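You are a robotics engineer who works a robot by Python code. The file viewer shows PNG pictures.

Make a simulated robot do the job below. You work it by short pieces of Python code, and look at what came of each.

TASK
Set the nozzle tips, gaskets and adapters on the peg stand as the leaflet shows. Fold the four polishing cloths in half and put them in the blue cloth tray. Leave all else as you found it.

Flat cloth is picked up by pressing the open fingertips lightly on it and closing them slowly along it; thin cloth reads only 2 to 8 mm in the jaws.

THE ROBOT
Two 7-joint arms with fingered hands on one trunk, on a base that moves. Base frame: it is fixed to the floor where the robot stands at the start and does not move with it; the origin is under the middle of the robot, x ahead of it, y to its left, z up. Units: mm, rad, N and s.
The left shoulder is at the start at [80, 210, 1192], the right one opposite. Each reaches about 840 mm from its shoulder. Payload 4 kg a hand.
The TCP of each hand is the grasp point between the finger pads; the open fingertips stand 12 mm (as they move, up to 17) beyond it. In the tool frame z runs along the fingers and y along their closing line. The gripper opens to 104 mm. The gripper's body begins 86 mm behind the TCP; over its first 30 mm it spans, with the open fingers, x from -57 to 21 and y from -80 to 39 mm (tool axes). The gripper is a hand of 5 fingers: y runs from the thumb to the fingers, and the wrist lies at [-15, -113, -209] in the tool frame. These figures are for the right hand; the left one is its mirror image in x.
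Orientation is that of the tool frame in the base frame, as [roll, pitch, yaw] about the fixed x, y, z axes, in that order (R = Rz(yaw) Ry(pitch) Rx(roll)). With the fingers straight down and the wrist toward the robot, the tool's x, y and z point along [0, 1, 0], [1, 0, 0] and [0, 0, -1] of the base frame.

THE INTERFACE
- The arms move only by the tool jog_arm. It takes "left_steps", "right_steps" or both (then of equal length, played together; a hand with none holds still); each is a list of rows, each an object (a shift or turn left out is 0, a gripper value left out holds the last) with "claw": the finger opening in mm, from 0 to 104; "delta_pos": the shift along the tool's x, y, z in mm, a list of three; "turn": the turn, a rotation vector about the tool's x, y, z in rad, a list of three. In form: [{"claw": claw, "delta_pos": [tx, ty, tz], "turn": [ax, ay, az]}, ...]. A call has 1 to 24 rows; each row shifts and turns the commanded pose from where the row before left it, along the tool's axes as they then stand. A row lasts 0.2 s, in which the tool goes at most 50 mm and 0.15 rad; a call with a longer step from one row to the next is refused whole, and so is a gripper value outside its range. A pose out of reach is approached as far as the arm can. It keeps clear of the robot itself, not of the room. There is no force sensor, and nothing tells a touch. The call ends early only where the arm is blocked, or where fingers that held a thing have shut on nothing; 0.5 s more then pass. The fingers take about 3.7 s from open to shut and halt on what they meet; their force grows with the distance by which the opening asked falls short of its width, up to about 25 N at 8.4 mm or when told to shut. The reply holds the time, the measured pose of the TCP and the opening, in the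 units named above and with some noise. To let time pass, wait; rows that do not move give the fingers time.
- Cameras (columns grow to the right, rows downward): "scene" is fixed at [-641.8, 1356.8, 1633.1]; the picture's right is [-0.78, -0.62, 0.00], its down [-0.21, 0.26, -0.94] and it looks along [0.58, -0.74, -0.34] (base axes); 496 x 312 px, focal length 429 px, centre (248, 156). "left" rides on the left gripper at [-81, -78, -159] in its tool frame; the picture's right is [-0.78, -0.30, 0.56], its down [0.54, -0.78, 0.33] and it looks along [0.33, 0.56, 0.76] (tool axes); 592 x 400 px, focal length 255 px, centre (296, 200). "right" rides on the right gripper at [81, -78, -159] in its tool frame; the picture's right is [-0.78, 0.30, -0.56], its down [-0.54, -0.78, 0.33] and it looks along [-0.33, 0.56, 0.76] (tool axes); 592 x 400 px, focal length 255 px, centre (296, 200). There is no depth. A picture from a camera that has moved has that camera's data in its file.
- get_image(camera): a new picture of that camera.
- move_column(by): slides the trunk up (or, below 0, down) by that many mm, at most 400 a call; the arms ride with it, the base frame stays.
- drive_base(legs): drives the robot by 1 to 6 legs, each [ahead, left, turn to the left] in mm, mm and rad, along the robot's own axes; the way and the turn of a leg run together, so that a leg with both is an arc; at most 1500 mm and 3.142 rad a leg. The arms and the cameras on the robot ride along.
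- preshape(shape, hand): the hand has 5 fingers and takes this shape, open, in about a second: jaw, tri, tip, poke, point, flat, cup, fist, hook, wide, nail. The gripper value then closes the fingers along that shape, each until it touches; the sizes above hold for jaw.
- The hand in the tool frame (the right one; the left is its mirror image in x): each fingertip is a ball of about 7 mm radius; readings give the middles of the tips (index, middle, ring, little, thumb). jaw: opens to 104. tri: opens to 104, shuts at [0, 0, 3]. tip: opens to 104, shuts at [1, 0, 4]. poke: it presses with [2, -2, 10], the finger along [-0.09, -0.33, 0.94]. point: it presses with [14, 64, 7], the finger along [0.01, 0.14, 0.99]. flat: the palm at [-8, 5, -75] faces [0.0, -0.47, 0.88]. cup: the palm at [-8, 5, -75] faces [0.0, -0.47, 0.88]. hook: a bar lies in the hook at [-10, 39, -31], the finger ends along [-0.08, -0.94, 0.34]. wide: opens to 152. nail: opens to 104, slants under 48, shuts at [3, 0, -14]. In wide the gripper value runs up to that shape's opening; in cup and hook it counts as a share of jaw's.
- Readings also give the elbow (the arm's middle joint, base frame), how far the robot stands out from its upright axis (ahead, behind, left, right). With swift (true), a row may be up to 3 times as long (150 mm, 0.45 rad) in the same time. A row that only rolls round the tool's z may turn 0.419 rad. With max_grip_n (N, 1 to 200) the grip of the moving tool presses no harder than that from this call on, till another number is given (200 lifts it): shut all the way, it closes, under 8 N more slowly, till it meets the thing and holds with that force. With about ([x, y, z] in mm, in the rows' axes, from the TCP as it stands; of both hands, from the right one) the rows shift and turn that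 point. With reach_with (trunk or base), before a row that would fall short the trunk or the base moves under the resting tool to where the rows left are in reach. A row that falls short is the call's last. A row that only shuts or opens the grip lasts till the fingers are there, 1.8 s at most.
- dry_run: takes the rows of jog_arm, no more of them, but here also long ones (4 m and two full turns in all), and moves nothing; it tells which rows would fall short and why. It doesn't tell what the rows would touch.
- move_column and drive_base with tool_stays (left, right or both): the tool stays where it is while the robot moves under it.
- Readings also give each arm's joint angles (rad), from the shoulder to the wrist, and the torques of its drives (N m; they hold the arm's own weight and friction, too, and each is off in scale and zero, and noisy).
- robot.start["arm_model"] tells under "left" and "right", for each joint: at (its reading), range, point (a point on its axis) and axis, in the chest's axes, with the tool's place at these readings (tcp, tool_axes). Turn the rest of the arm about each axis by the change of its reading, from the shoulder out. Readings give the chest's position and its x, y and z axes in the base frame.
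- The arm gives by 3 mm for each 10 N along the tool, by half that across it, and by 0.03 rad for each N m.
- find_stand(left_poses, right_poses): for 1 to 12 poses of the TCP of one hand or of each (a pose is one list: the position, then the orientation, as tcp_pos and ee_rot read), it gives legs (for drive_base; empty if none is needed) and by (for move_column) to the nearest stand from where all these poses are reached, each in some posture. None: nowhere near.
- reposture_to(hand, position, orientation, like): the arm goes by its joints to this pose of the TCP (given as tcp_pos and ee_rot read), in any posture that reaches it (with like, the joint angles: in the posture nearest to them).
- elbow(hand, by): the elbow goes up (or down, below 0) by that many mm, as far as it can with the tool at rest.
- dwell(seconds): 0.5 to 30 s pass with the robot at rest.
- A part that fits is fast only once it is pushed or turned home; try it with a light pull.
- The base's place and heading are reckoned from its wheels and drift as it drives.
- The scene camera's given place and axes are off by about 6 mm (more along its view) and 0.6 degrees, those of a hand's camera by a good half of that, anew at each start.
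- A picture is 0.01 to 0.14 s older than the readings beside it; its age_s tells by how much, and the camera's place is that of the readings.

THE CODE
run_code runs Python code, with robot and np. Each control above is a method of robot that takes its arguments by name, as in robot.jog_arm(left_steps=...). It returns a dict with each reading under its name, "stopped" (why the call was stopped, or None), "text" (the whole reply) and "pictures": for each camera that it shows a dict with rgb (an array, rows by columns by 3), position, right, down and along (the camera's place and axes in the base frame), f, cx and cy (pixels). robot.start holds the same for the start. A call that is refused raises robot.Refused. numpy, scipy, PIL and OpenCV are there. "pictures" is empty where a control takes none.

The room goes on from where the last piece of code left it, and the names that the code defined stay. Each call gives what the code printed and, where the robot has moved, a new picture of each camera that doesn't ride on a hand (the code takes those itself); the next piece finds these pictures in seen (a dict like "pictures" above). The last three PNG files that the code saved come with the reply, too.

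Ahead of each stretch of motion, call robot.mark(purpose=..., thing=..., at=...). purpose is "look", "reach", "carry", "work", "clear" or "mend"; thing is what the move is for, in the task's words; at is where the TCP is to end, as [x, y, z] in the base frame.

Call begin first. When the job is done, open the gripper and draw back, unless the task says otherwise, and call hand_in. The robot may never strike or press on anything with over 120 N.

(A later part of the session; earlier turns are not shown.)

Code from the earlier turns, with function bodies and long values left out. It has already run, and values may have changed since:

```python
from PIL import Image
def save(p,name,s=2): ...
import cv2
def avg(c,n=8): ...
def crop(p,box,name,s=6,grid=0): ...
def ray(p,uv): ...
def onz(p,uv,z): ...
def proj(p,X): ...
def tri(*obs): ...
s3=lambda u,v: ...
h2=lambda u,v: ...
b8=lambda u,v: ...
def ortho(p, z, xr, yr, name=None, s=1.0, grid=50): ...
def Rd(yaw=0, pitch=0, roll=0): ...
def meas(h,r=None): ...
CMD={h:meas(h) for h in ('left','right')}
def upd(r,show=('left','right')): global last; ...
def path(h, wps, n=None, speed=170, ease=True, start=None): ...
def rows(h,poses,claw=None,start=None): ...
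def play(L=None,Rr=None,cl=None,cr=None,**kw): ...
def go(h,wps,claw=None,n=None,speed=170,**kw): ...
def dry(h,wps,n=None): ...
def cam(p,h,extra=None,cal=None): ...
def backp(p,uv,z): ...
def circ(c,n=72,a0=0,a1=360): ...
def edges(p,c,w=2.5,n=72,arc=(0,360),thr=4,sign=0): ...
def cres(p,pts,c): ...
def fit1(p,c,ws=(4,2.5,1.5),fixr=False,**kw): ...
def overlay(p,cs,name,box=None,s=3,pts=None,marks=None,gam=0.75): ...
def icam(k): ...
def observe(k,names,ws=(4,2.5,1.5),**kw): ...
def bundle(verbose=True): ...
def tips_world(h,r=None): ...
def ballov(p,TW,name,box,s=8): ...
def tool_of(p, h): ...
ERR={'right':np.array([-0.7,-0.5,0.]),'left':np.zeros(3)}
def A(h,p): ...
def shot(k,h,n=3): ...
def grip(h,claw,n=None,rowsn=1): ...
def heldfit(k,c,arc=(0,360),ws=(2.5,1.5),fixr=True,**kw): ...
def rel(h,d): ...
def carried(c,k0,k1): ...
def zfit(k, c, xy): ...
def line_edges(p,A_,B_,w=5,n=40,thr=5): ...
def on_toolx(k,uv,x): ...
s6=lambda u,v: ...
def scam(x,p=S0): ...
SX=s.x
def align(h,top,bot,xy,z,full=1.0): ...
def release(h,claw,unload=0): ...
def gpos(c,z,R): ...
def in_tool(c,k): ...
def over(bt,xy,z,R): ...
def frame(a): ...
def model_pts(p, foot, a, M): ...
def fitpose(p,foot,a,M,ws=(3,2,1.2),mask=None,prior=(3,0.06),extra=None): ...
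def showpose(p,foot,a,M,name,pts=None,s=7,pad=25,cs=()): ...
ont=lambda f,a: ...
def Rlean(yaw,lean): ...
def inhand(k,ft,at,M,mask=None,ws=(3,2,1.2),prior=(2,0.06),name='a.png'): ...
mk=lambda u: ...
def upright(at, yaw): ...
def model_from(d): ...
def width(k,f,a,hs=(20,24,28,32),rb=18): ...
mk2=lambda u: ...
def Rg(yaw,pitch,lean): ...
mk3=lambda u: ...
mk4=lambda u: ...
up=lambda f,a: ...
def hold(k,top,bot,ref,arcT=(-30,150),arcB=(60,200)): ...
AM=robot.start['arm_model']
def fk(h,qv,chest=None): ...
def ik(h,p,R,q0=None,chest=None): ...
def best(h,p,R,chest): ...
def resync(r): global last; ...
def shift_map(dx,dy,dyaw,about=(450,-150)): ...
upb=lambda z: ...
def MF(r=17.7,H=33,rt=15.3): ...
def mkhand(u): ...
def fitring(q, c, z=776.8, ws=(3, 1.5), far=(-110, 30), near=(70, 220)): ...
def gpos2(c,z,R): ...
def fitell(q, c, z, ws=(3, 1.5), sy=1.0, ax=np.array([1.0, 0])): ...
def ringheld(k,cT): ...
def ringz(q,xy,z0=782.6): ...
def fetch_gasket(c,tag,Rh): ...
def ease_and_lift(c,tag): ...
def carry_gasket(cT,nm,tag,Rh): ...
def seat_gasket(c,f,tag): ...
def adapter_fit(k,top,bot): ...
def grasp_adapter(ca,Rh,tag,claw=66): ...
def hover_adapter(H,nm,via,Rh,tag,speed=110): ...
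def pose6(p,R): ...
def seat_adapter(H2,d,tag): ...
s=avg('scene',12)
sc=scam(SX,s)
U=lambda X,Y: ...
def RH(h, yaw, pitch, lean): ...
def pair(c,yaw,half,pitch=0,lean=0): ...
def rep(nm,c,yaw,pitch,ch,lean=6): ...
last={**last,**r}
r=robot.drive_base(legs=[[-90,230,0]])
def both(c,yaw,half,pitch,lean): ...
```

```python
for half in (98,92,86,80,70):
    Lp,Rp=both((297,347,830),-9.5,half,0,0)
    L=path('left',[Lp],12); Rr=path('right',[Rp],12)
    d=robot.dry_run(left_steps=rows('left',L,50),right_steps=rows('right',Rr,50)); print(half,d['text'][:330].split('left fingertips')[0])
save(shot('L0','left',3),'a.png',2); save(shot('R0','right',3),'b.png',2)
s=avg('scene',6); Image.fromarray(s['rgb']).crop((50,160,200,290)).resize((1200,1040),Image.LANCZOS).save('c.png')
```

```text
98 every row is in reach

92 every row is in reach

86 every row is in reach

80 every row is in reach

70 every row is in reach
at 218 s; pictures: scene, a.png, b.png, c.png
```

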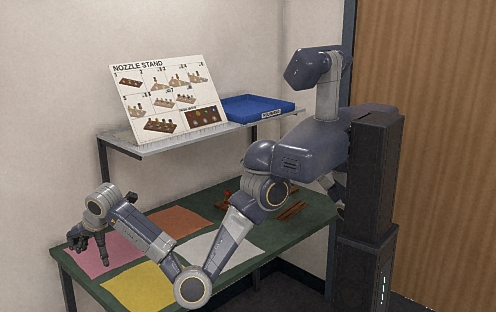

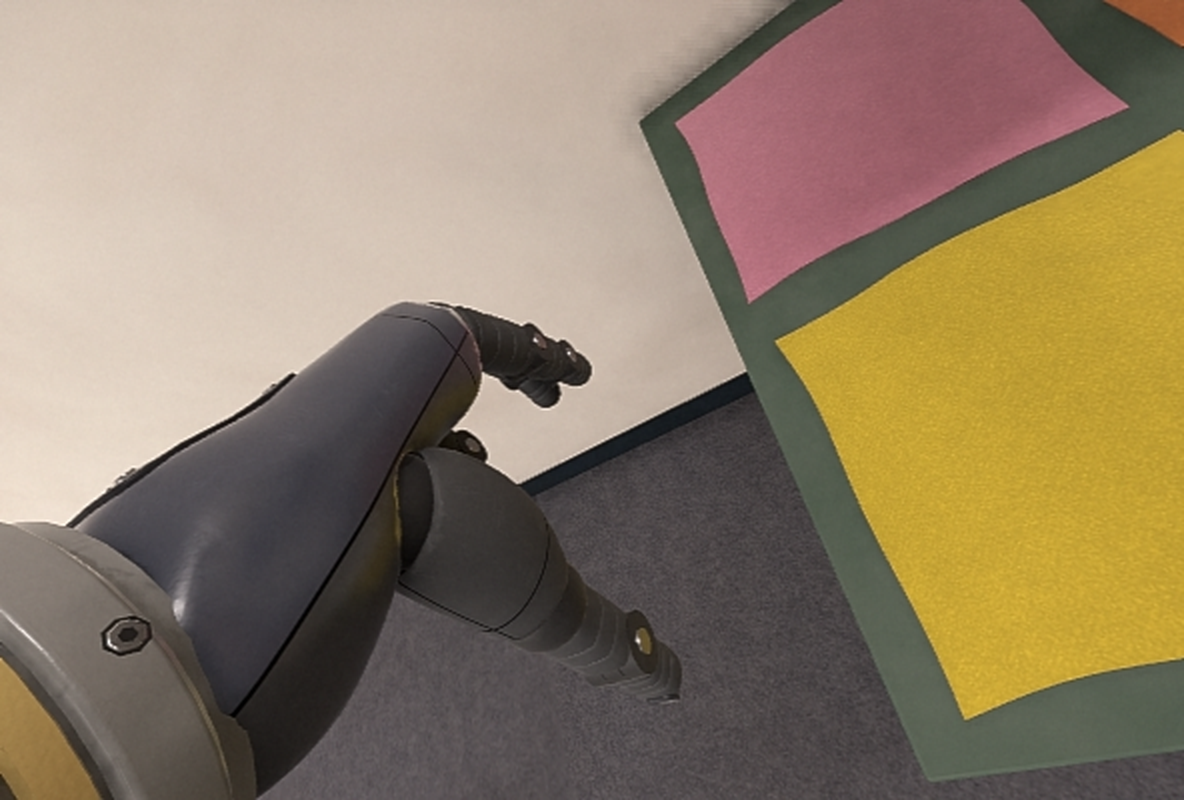

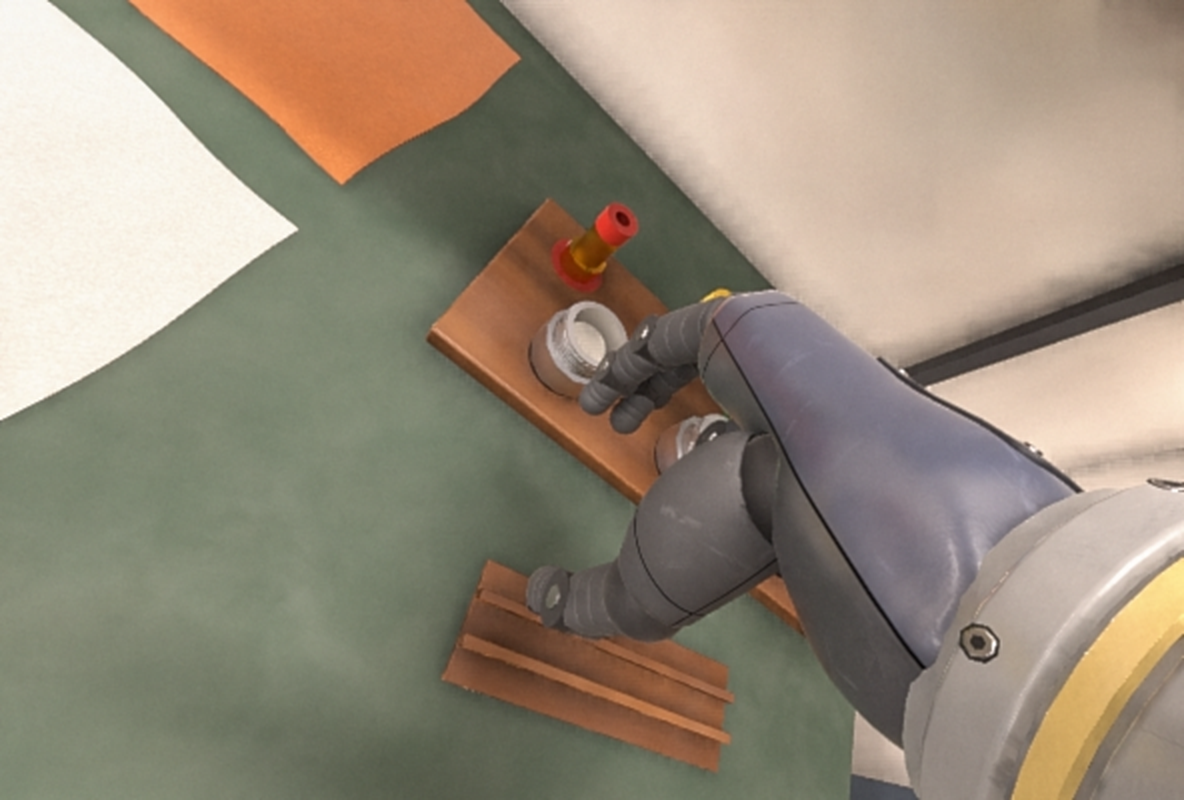

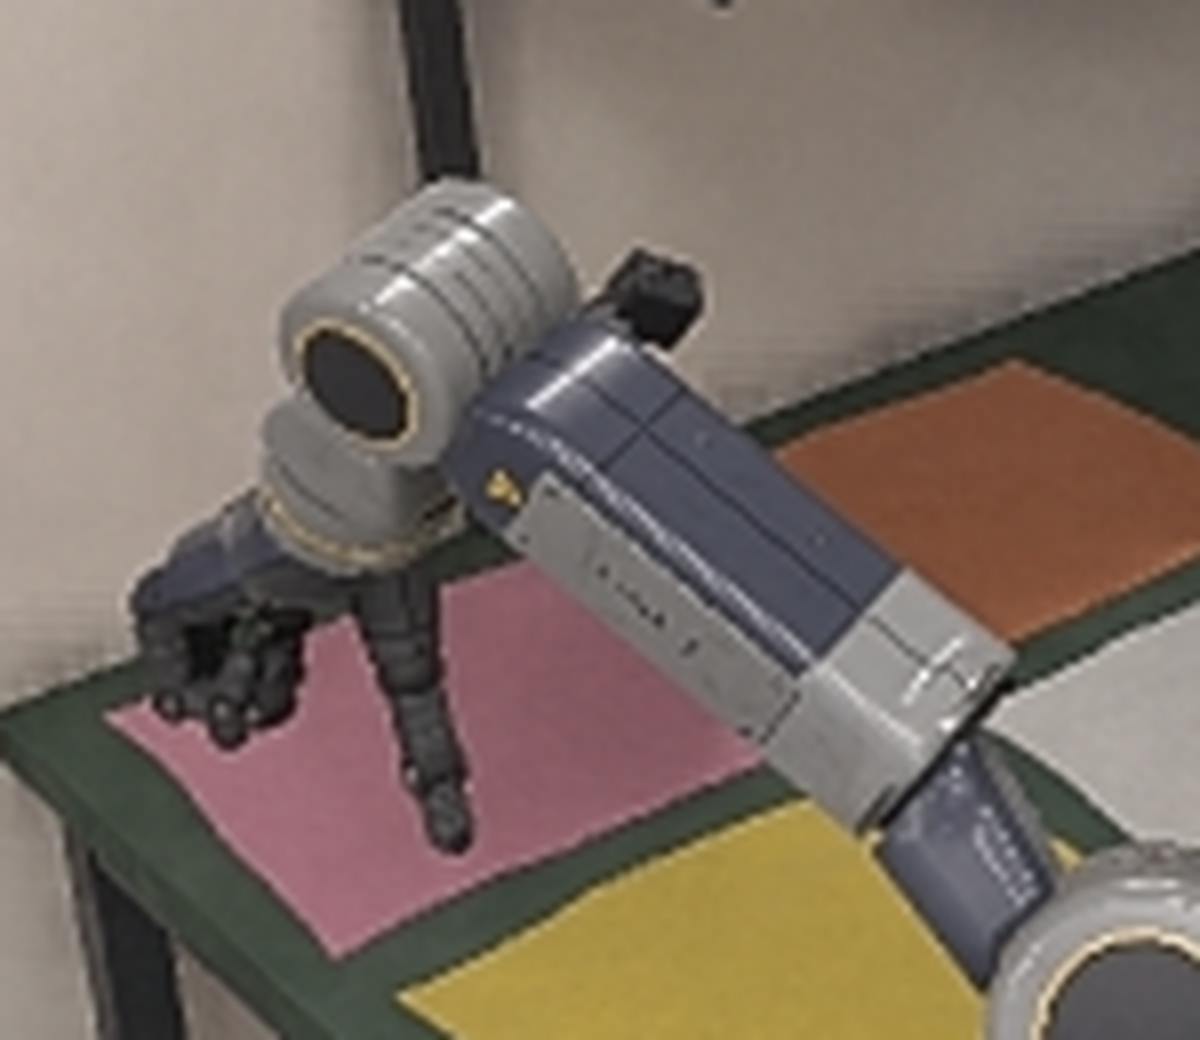

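```python
def go2(wps,claw=None,n=None,speed=170,**kw):
    # wps: list of dicts {'left':(p,R),'right':(p,R)}
    if n is None: n=max(len(path(h,[w[h] for w in wps],None,speed)) for h in ('left','right'))
    L=path('left',[w['left'] for w in wps],n); Rr=path('right',[w['right'] for w in wps],n)
    return play(L,Rr,claw,claw,**kw)
LEAN=6
r=go2([pair((297,347,850),-9.5,108,1,LEAN)],claw=50,speed=200)
print(r['left_fingertips'],r['right_fingertips'])
ql=cam(shot('W0l','left',4),'left'); qr=cam(shot('W0r','right',4),'right')
save(ql,'a.png',2); save(qr,'b.png',2)
a=ortho(ql,762,(120,620),(130,630),None,1.6); b=ortho(qr,762,(120,620),(130,630),None,1.6)
I=Image.new('RGB',(a.width*2,a.height)); I.paste(a,(0,0)); I.paste(b,(a.width,0)); I.save('c.png')
```

```text
left tcp [314.3 452.6 850.9] err [-0.53 -0.92  0.9 ] roterr(mrad) [ 2.  2. -1.] grip 49.3 elbow [-36.0, 599.0, 898.0]
right tcp [279.5 239.9 850. ] err [ 0.33 -0.58  0.  ] roterr(mrad) [ 6.  3. -3.] grip 49.3 elbow [-51.0, 75.0, 895.0]
t 221.7 stopped None chest [-141.6, 332.0, 1191.7]
[[-9.1, 32.3, 4.0], [7.2, 31.3, 2.7], [25.2, -7.6, -55.2], [35.6, -7.9, -61.8], [0.3, -33.1, 2.9]] [[8.5, 31.7, 4.2], [-9.5, 32.1, 4.2], [-24.6, -7.4, -54.9], [-37.3, -8.1, -61.6], [0.3, -32.6, 2.9]]
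at 222 s; pictures: scene, a.png, b.png, c.png
```

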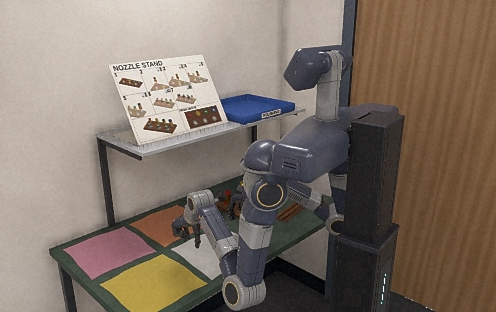

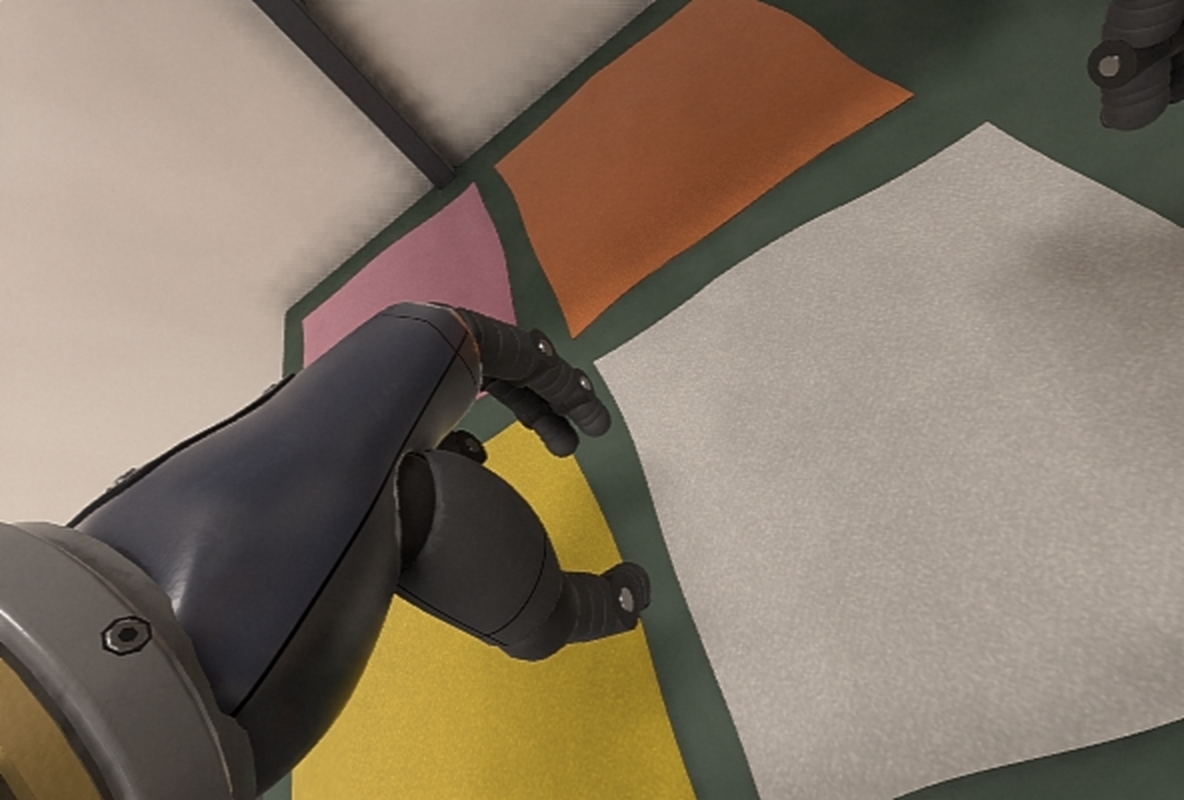

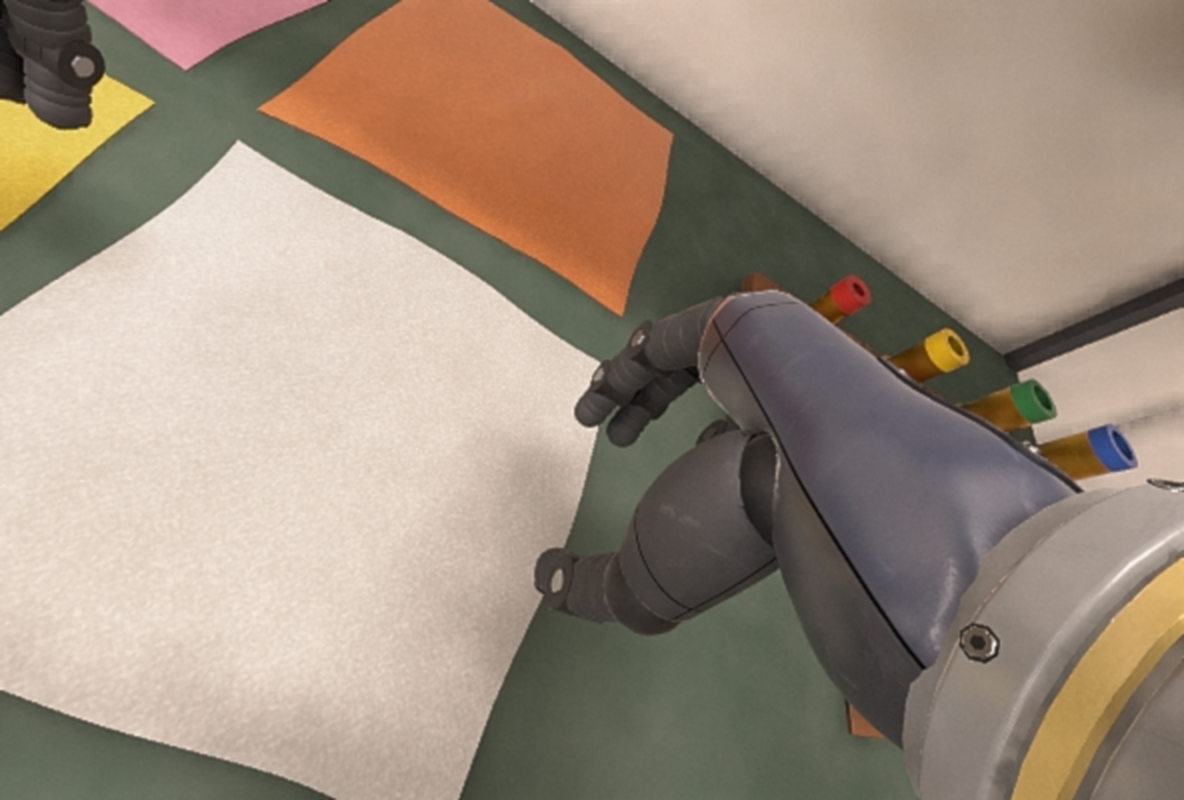

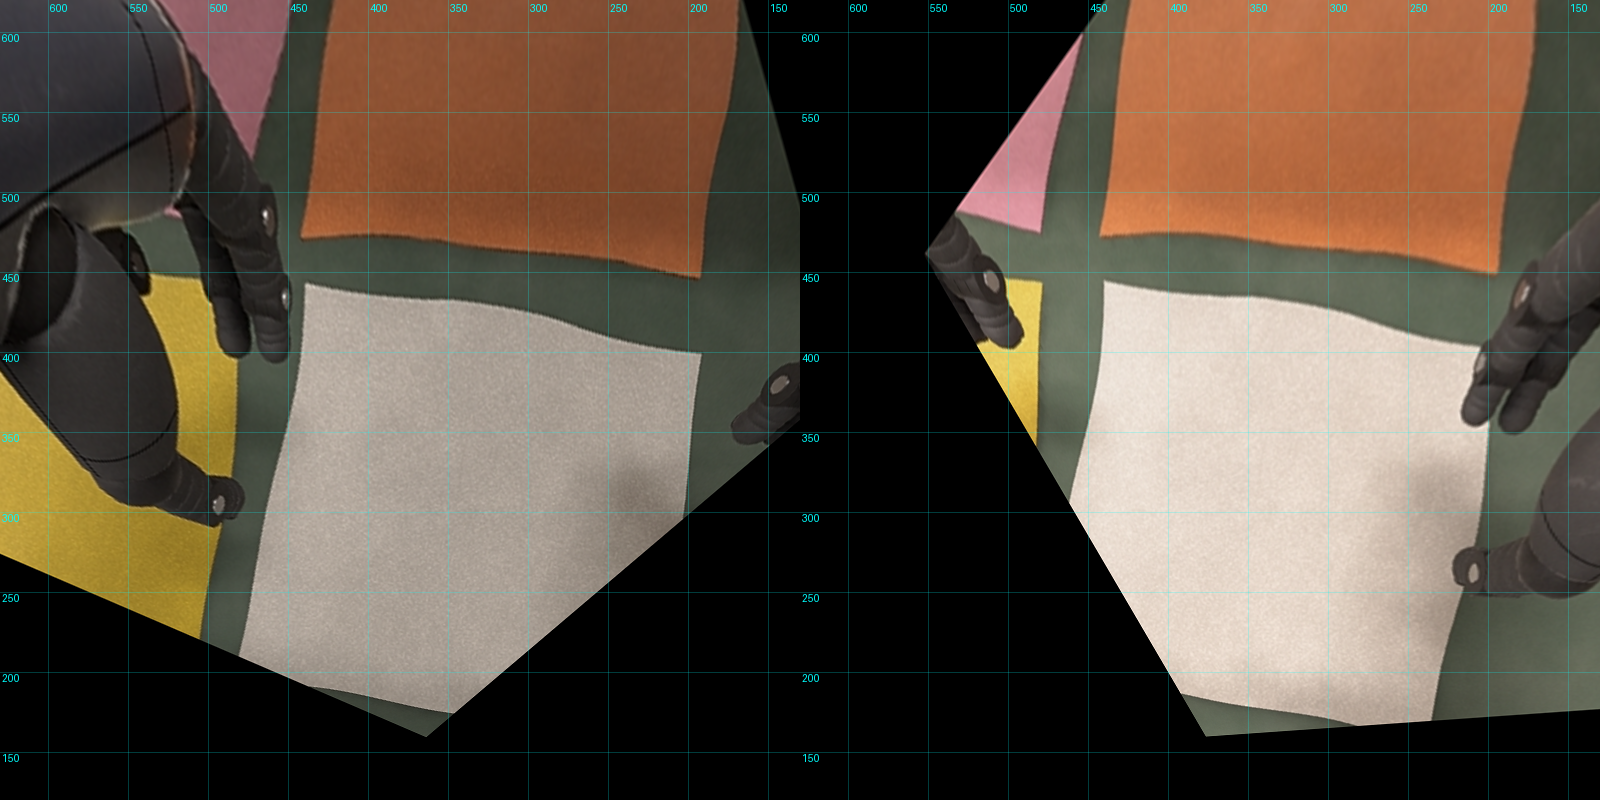

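```python
for h in ('left','right'): ERR[h]=meas(h)[0]-CMD[h][0]
def adj(P): return {h:(P[h][0]-ERR[h],P[h][1]) for h in P}
CW=dict(c=np.array([299.5,333.5]),yaw=-9.0,half=106)
def PC(K,z,pitch=1,dx=0,dh=0,lean=None): 
    a=np.radians(K['yaw']); c=K['c']+dx*np.array([np.cos(a),np.sin(a)])
    return adj(pair((*c,z),K['yaw'],K['half']+dh,pitch,LEAN if lean is None else lean))
r=go2([PC(CW,800),PC(CW,779)],n=5)
e0={h:meas(h)[0]-CMD[h][0] for h in ('left','right')}
r=go2([PC(CW,772)],n=3)
for h in ('left','right'): print(h,meas(h)[0]-CMD[h][0]-e0[h],np.round(tips_world(h),1)[[0,1,4]].tolist(),last[h+'_fingertips'])
def two(name,box=(176,130,416,370),s=3,n=2,key=None):
    ims=[]
    for h in ('left','right'):
        p=shot((key or 'tmp')+h[0],h,n); b=box if h=='right' else (592-box[2],box[1],592-box[0],box[3])
        im=Image.fromarray((255*(p['rgb']/255.)**0.8).astype(np.uint8)).crop(b); ims.append(im.resize((int(im.width*s),int(im.height*s)),Image.BICUBIC))
    I=Image.new('RGB',(ims[0].width*2,ims[0].height)); I.paste(ims[0],(0,0)); I.paste(ims[1],(ims[0].width,0)); I.save(name)
two('a.png')
```

```text
left tcp [315.4 438.7 778.9] err [-1.21 -0.41  0.8 ] roterr(mrad) [ 2.  4. -1.] grip 49.3 elbow [-74.0, 558.0, 892.0]
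right tcp [283.  228.7 778. ] err [ 0.41 -0.69 -1.  ] roterr(mrad) [-2.  0. -2.] grip 49.3 elbow [-129.0, 184.0, 905.0]
t 223.1 stopped None chest [-141.9, 332.1, 1191.7]
left tcp [315.8 438.7 772.6] err [-0.81 -0.41  1.5 ] roterr(mrad) [ 2.  4. -1.] grip 49.6 elbow [-75.0, 555.0, 892.0]
right tcp [283.  228.  773.4] err [ 0.41 -1.39  1.4 ] roterr(mrad) [-0. -3. -4.] grip 49.3 elbow [-131.0, 186.0, 906.0]
t 224.1 stopped None chest [-142.5, 332.0, 1191.9]
left [0.4 0.  0.7] [[346.2, 424.3, 770.0], [347.8, 440.6, 769.6], [283.3, 444.4, 768.8]] [[-9.1, 32.3, 4.0], [7.2, 31.3, 2.7], [25.2, -7.6, -55.2], [35.6, -7.9, -61.8], [0.9, -33.0, 3.3]]
right [ 0.  -0.7  2.4] [[315.8, 231.7, 770.8], [313.3, 213.9, 768.9], [251.0, 233.8, 769.9]] [[8.5, 31.7, 4.2], [-9.5, 32.1, 4.2], [-24.6, -7.4, -54.9], [-37.3, -8.1, -61.6], [0.3, -32.6, 2.9]]
at 224 s; pictures: scene, a.png
```

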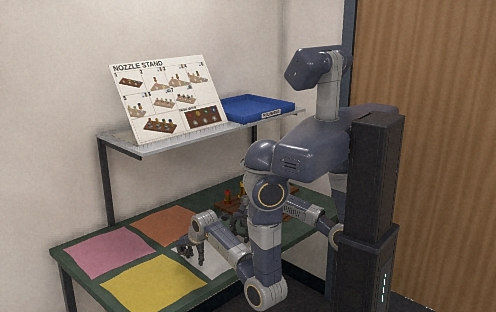

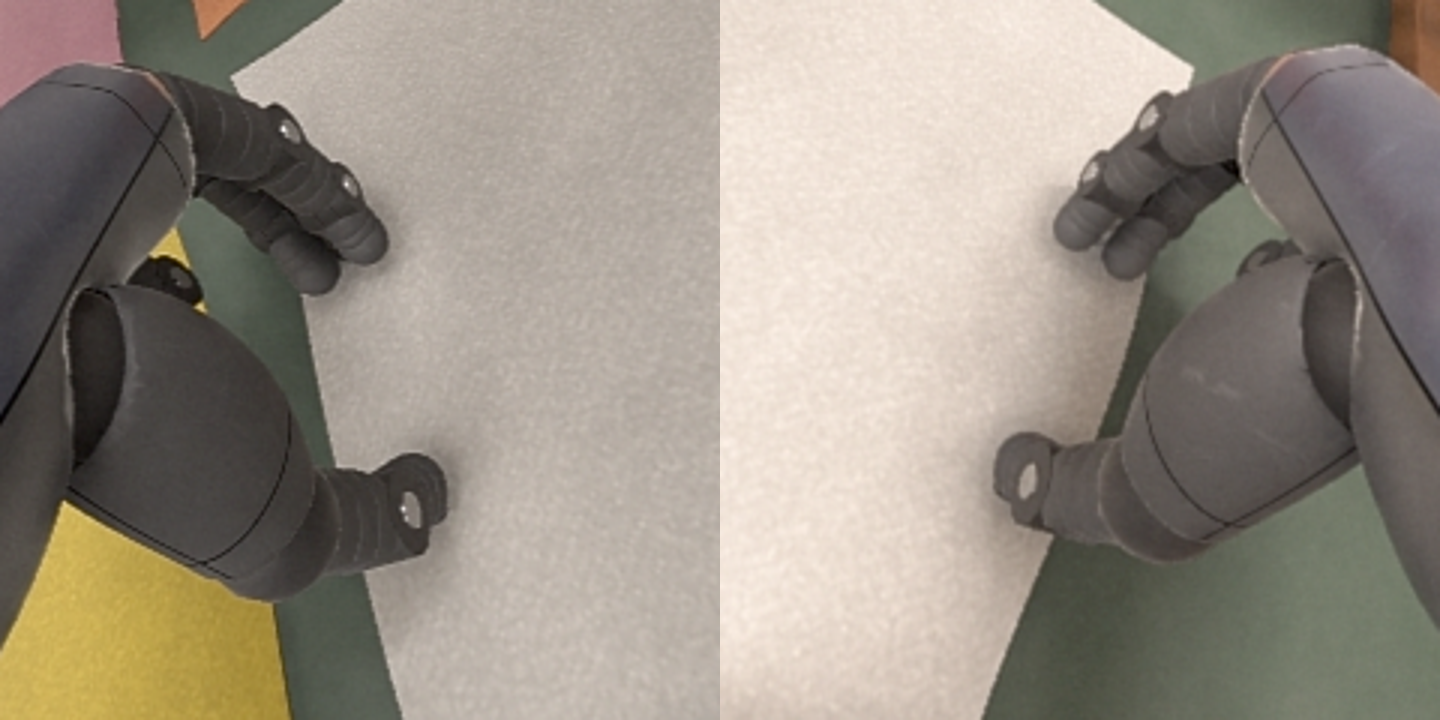

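```python
robot.mark(purpose='work',thing='white polishing cloth',at=[300,333,772])
Lp=(CMD['left'][0]+[0,0,-1.6],RH('left',CW['yaw'],0.7,LEAN)); Rp=(CMD['right'][0]+[0,0,-0.3],RH('right',CW['yaw'],1.9,LEAN))
r=play([Lp]*5,[Rp]*5,[50,45,40,35,30],[50,45,40,35,30],max_grip_n=10)
for h in ('left','right'): print(h,meas(h)[0]-CMD[h][0]-e0[h],np.round(tips_world(h),1)[[0,1,4]].tolist(),last[h+'_fingertips'])
two('a.png',key='W1')
def ortho2(key,name,xr,yr,z=762,s=1.6):
    a=ortho(icam(key+'l'),z,xr,yr,None,s); b=ortho(icam(key+'r'),z,xr,yr,None,s)
    I=Image.new('RGB',(a.width*2,a.height)); I.paste(a,(0,0)); I.paste(b,(a.width,0)); I.save(name)
ortho2('W1','b.png',(140,480),(160,520),s=2)
```

```text
left tcp [317.1 438.4 772.9] err [ 0.49 -0.71  3.4 ] roterr(mrad) [ 3. -8. -2.] grip 32.5 elbow [-76.0, 555.0, 892.0]
right tcp [283.9 227.2 774.2] err [ 1.31 -2.19  2.5 ] roterr(mrad) [ 1.  2. -3.] grip 48.1 elbow [-133.0, 187.0, 907.0]
t 225.7 stopped stopped in row 2 (right hand): the held thing left the tool; the commanded pose is now the measured one chest [-142.0, 332.1, 1191.7]
time_s: 225.7
left_tcp_pos: [317.1, 438.4, 772.9]
left_ee_rot: [3.122, 0.101, 1.41]
left_grip_width: 32.5
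left_shape: tri
left_fingertips: [[-8.6, 23.8, 4.2], [8.5, 24.8, 3.9], [25.1, -7.1, -60.6], [35.8, -7.9, -66.1], [0.3, -21.9, 3.1]]
left_joint angles: [0.864, 0.038, -1.073, 1.777, 0.086, -1.124, 0.084]
left_joint torques: [0.03, 1.95, 0.82, 5.3, 0.06, 0.34, 0.01]
left_elbow: [-76.0, 555.0, 892.0]
right_tcp_pos: [283.9, 227.2, 774.2]
right_ee_rot: [3.11, -0.105, 1.414]
right_grip_width: 48.1
right_shape: tri
right_fingertips: [[8.8, 28.5, 3.5], [-7.9, 31.6, 4.6], [-25.2, -6.2, -56.2], [-37.3, -8.1, -61.6], [-0.2, -35.4, 3.1]]
right_joint angles: [0.946, -0.288, -1.103, 1.883, -0.349, -1.065, 0.305]
right_joint torques: [-0.59, -1.01, -1.3, 3.55, -0.37, 0.41, 0.02]
right_elbow: [-133.0, 187.0, 907.0]
left joints allow a turn about the tool's z of: [3.491, -1.571]
right joints allow a turn about the tool's z of: [1.571, -4.189]
trunk travel left (down, up): [-567.0, 273.0]
robot x, y, heading: [-144.6, 335.4, 0.001]
stands out: [520.0, 270.0, 300.0, 300.0]
chest position: [-142.0, 332.1, 1191.7]
chest axes: [[1.0, 0.0005, -0.0014], [-0.0005, 1.0, -0.0002], [0.0014, 0.0002, 1.0]]
stopped in row 2 (right hand): the held thing left the tool; the commanded pose is now the measured one
left [ 1.7 -0.3  2.6] [[339.2, 425.8, 770.1], [342.9, 442.4, 768.6], [295.5, 441.8, 769.4]] [[-8.6, 23.8, 4.2], [8.5, 24.8, 3.9], [25.1, -7.1, -60.6], [35.8, -7.9, -66.1], [0.3, -21.9, 3.1]]
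right [ 0.9 -1.5  3.5] [[313.6, 231.6, 772.5], [314.1, 214.9, 769.8], [249.1, 232.9, 770.0]] [[8.8, 28.5, 3.5], [-7.9, 31.6, 4.6], [-25.2, -6.2, -56.2], [-37.3, -8.1, -61.6], [-0.2, -35.4, 3.1]]
at 226 s; pictures: scene, a.png, b.png
```

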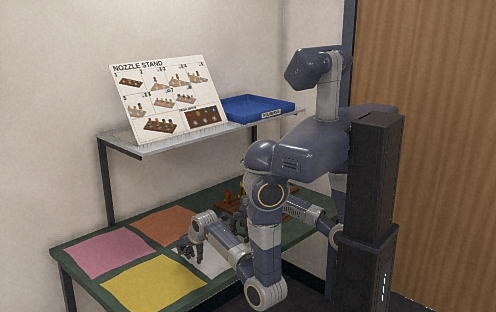

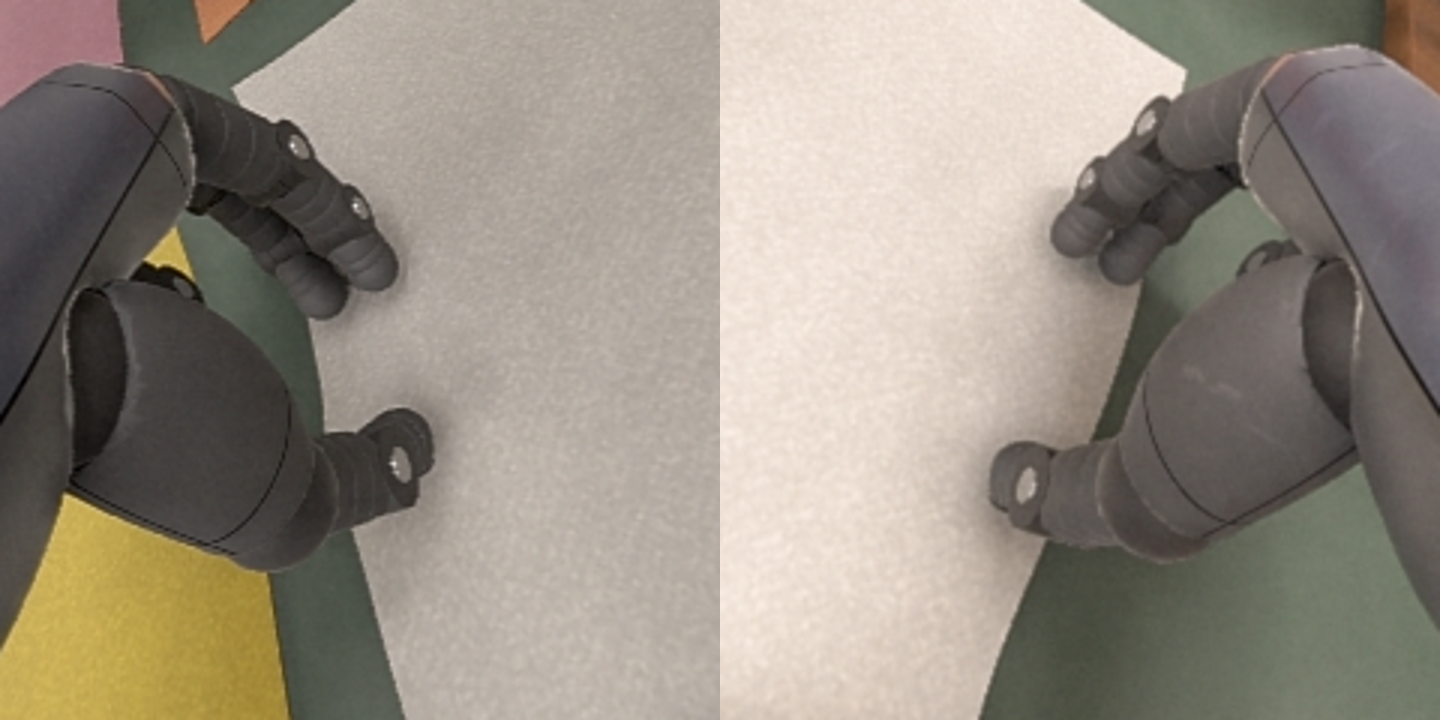

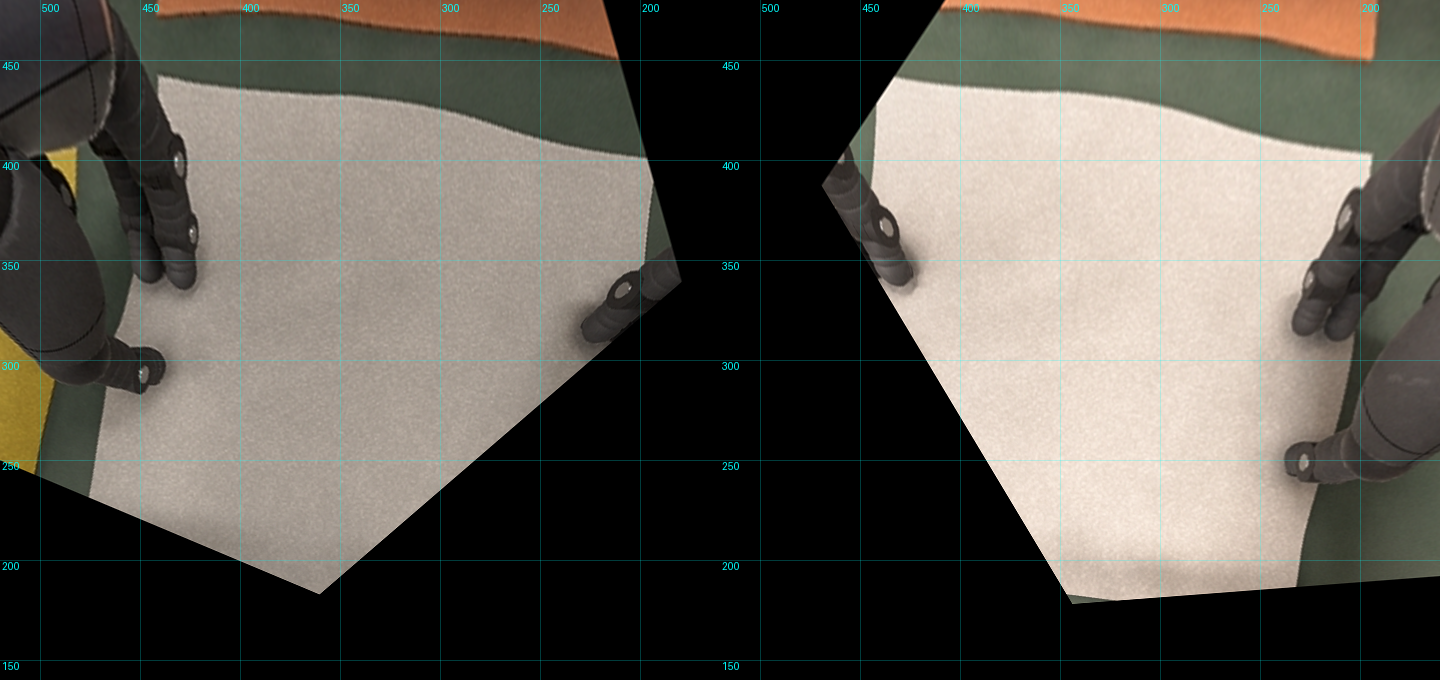

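```python
import re,json
def cmd_probe(h):
    acc=[]
    for k in range(5):
        d=np.array([1,1,1.])*0.2*k
        R=meas(h)[1]
        t=robot.dry_run(**{h+'_steps':[{'delta_pos':(R.T@d).tolist()}]})['text']
        m=re.search(h+r' fingertips[^\[]*(\[\[.*?\]\])',t); acc.append(np.array(json.loads(m.group(1)))-d)
    T=np.mean(acc,0); F=np.array(last[h+'_fingertips'])
    return (T-F@meas(h)[1].T)[[0,1,4]].mean(0)
for h in ('left','right'): print(h,cmd_probe(h),'CMD',CMD[h][0],'meas',meas(h)[0])
```

```text
left [316.72 438.26 771.61] CMD [316.61 439.11 769.5 ] meas [317.1 438.4 772.9]
right [284.26 227.71 773.16] CMD [282.59 229.39 771.7 ] meas [283.9 227.2 774.2]
at 226 s; pictures: scene
```

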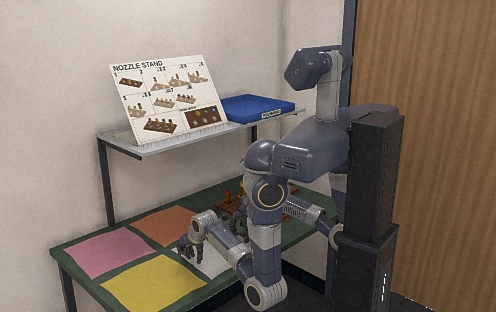

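```python
for h in ('left','right'): CMD[h]=(cmd_probe(h),meas(h)[1])
Lp=(CMD['left'][0]+[0,0,-0.4],CMD['left'][1]); Rp=(CMD['right'][0]+[0,0,-0.6],CMD['right'][1])
r=play([Lp]*2,[Rp]*2,[None,0],[None,0],max_grip_n=20)
def st():
    for h in ('left','right'): print(h,(meas(h)[0]-CMD[h][0]).round(1),np.round(tips_world(h),1)[[0,1,4]].tolist(),np.array(last[h+'_fingertips'])[[0,1,4]].tolist())
st()
two('a.png',key='W2'); ortho2('W2','b.png',(140,480),(160,520),s=2)
```

```text
left tcp [316.4 438.2 773.7] err [-0.32 -0.06  2.49] roterr(mrad) [-2.  0. -2.] grip 5.2 elbow [-75.0, 555.0, 892.0]
right tcp [283.8 228.  773.8] err [-0.46  0.29  1.24] roterr(mrad) [0. 0. 0.] grip 44.4 elbow [-132.0, 187.0, 906.0]
t 231.2 stopped None chest [-142.8, 332.0, 1191.8]
left [-0.3 -0.1  2.5] [[322.8, 428.4, 771.8], [321.6, 447.5, 772.4], [318.5, 437.8, 775.6]] [[-8.4, 7.8, 2.9], [10.1, 3.6, 0.3], [-0.2, 2.2, -1.8]]
right [-0.5  0.3  1.2] [[313.5, 232.4, 772.1], [312.2, 214.4, 769.5], [254.3, 233.2, 770.5]] [[8.8, 28.5, 3.5], [-9.4, 30.1, 4.3], [0.2, -30.0, 2.4]]
at 231 s; pictures: scene, a.png, b.png
```

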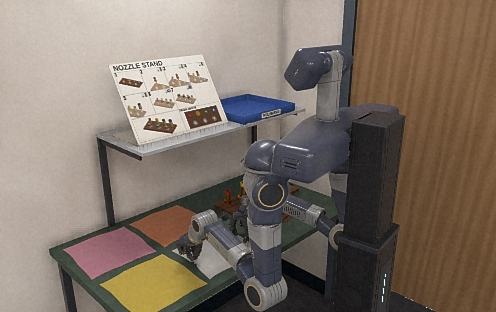

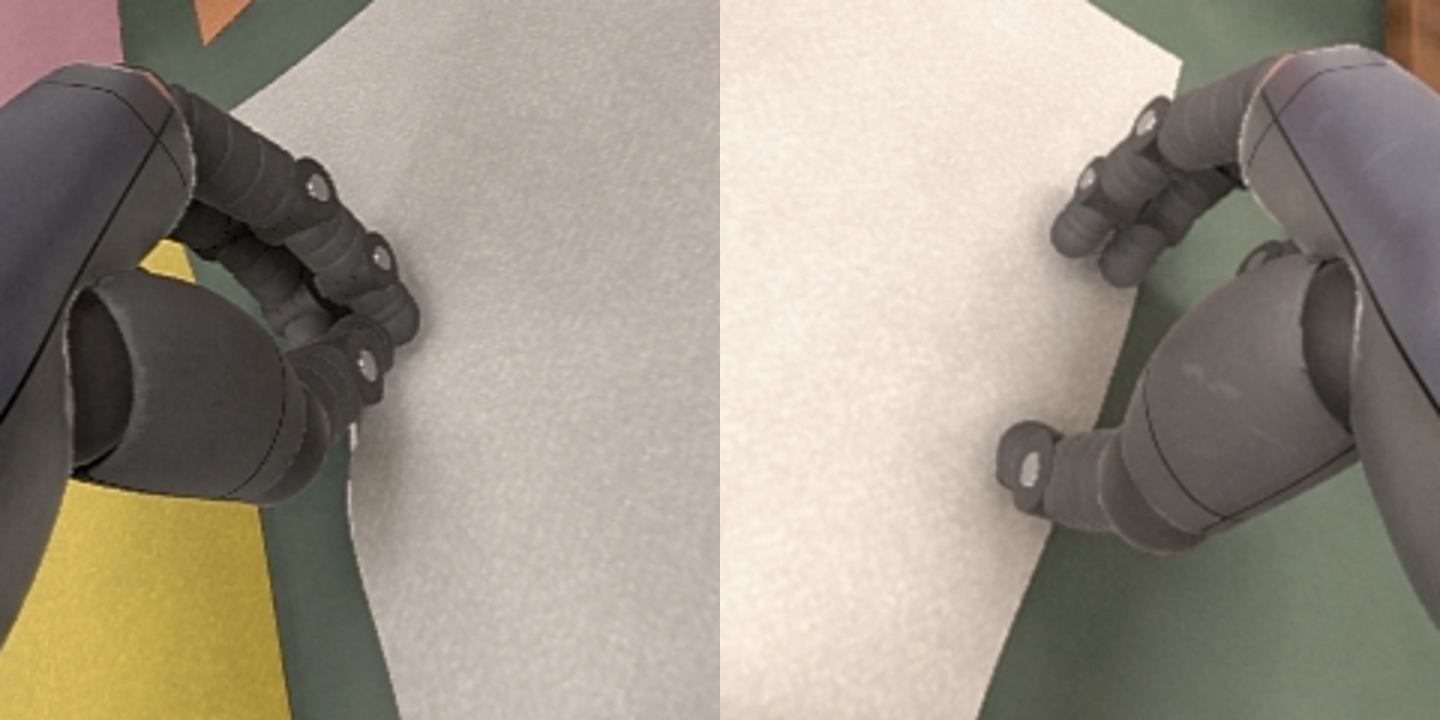

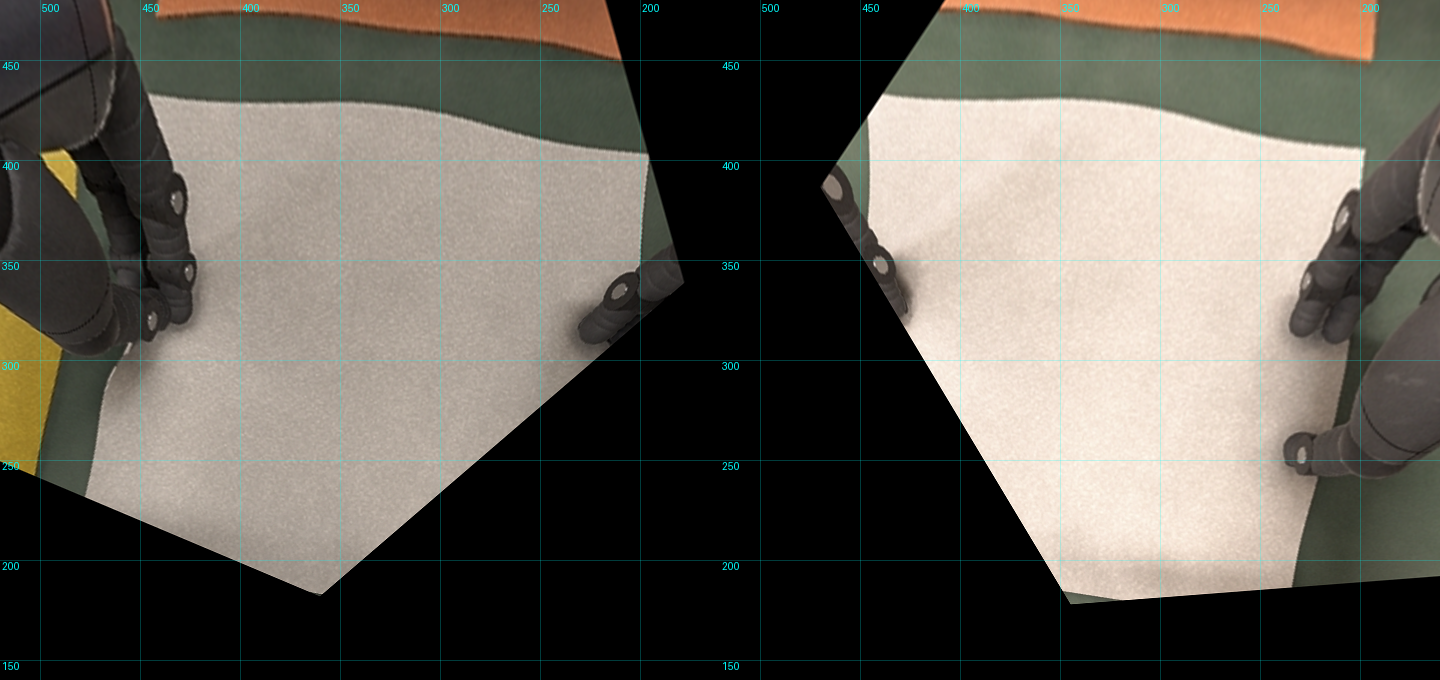

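```python
p=avg('left',8); Image.fromarray((255*(p['rgb']/255.)**0.7).astype(np.uint8)).crop((230,170,370,310)).resize((980,980),Image.BICUBIC).save('a.png')
s=avg('scene',10); Image.fromarray(s['rgb']).crop((150,195,260,295)).resize((1100,1000),Image.LANCZOS).save('b.png')
q=avg('right',6); g=cv2.GaussianBlur(q['rgb'].astype(np.float32).mean(2),(0,0),1.5); g=np.clip((g-170)/(245-170),0,1)*255; Image.fromarray(g.astype(np.uint8)).resize((1184,800),Image.BICUBIC).save('c.png')
```

```text
at 231 s; pictures: a.png, b.png, c.png
```

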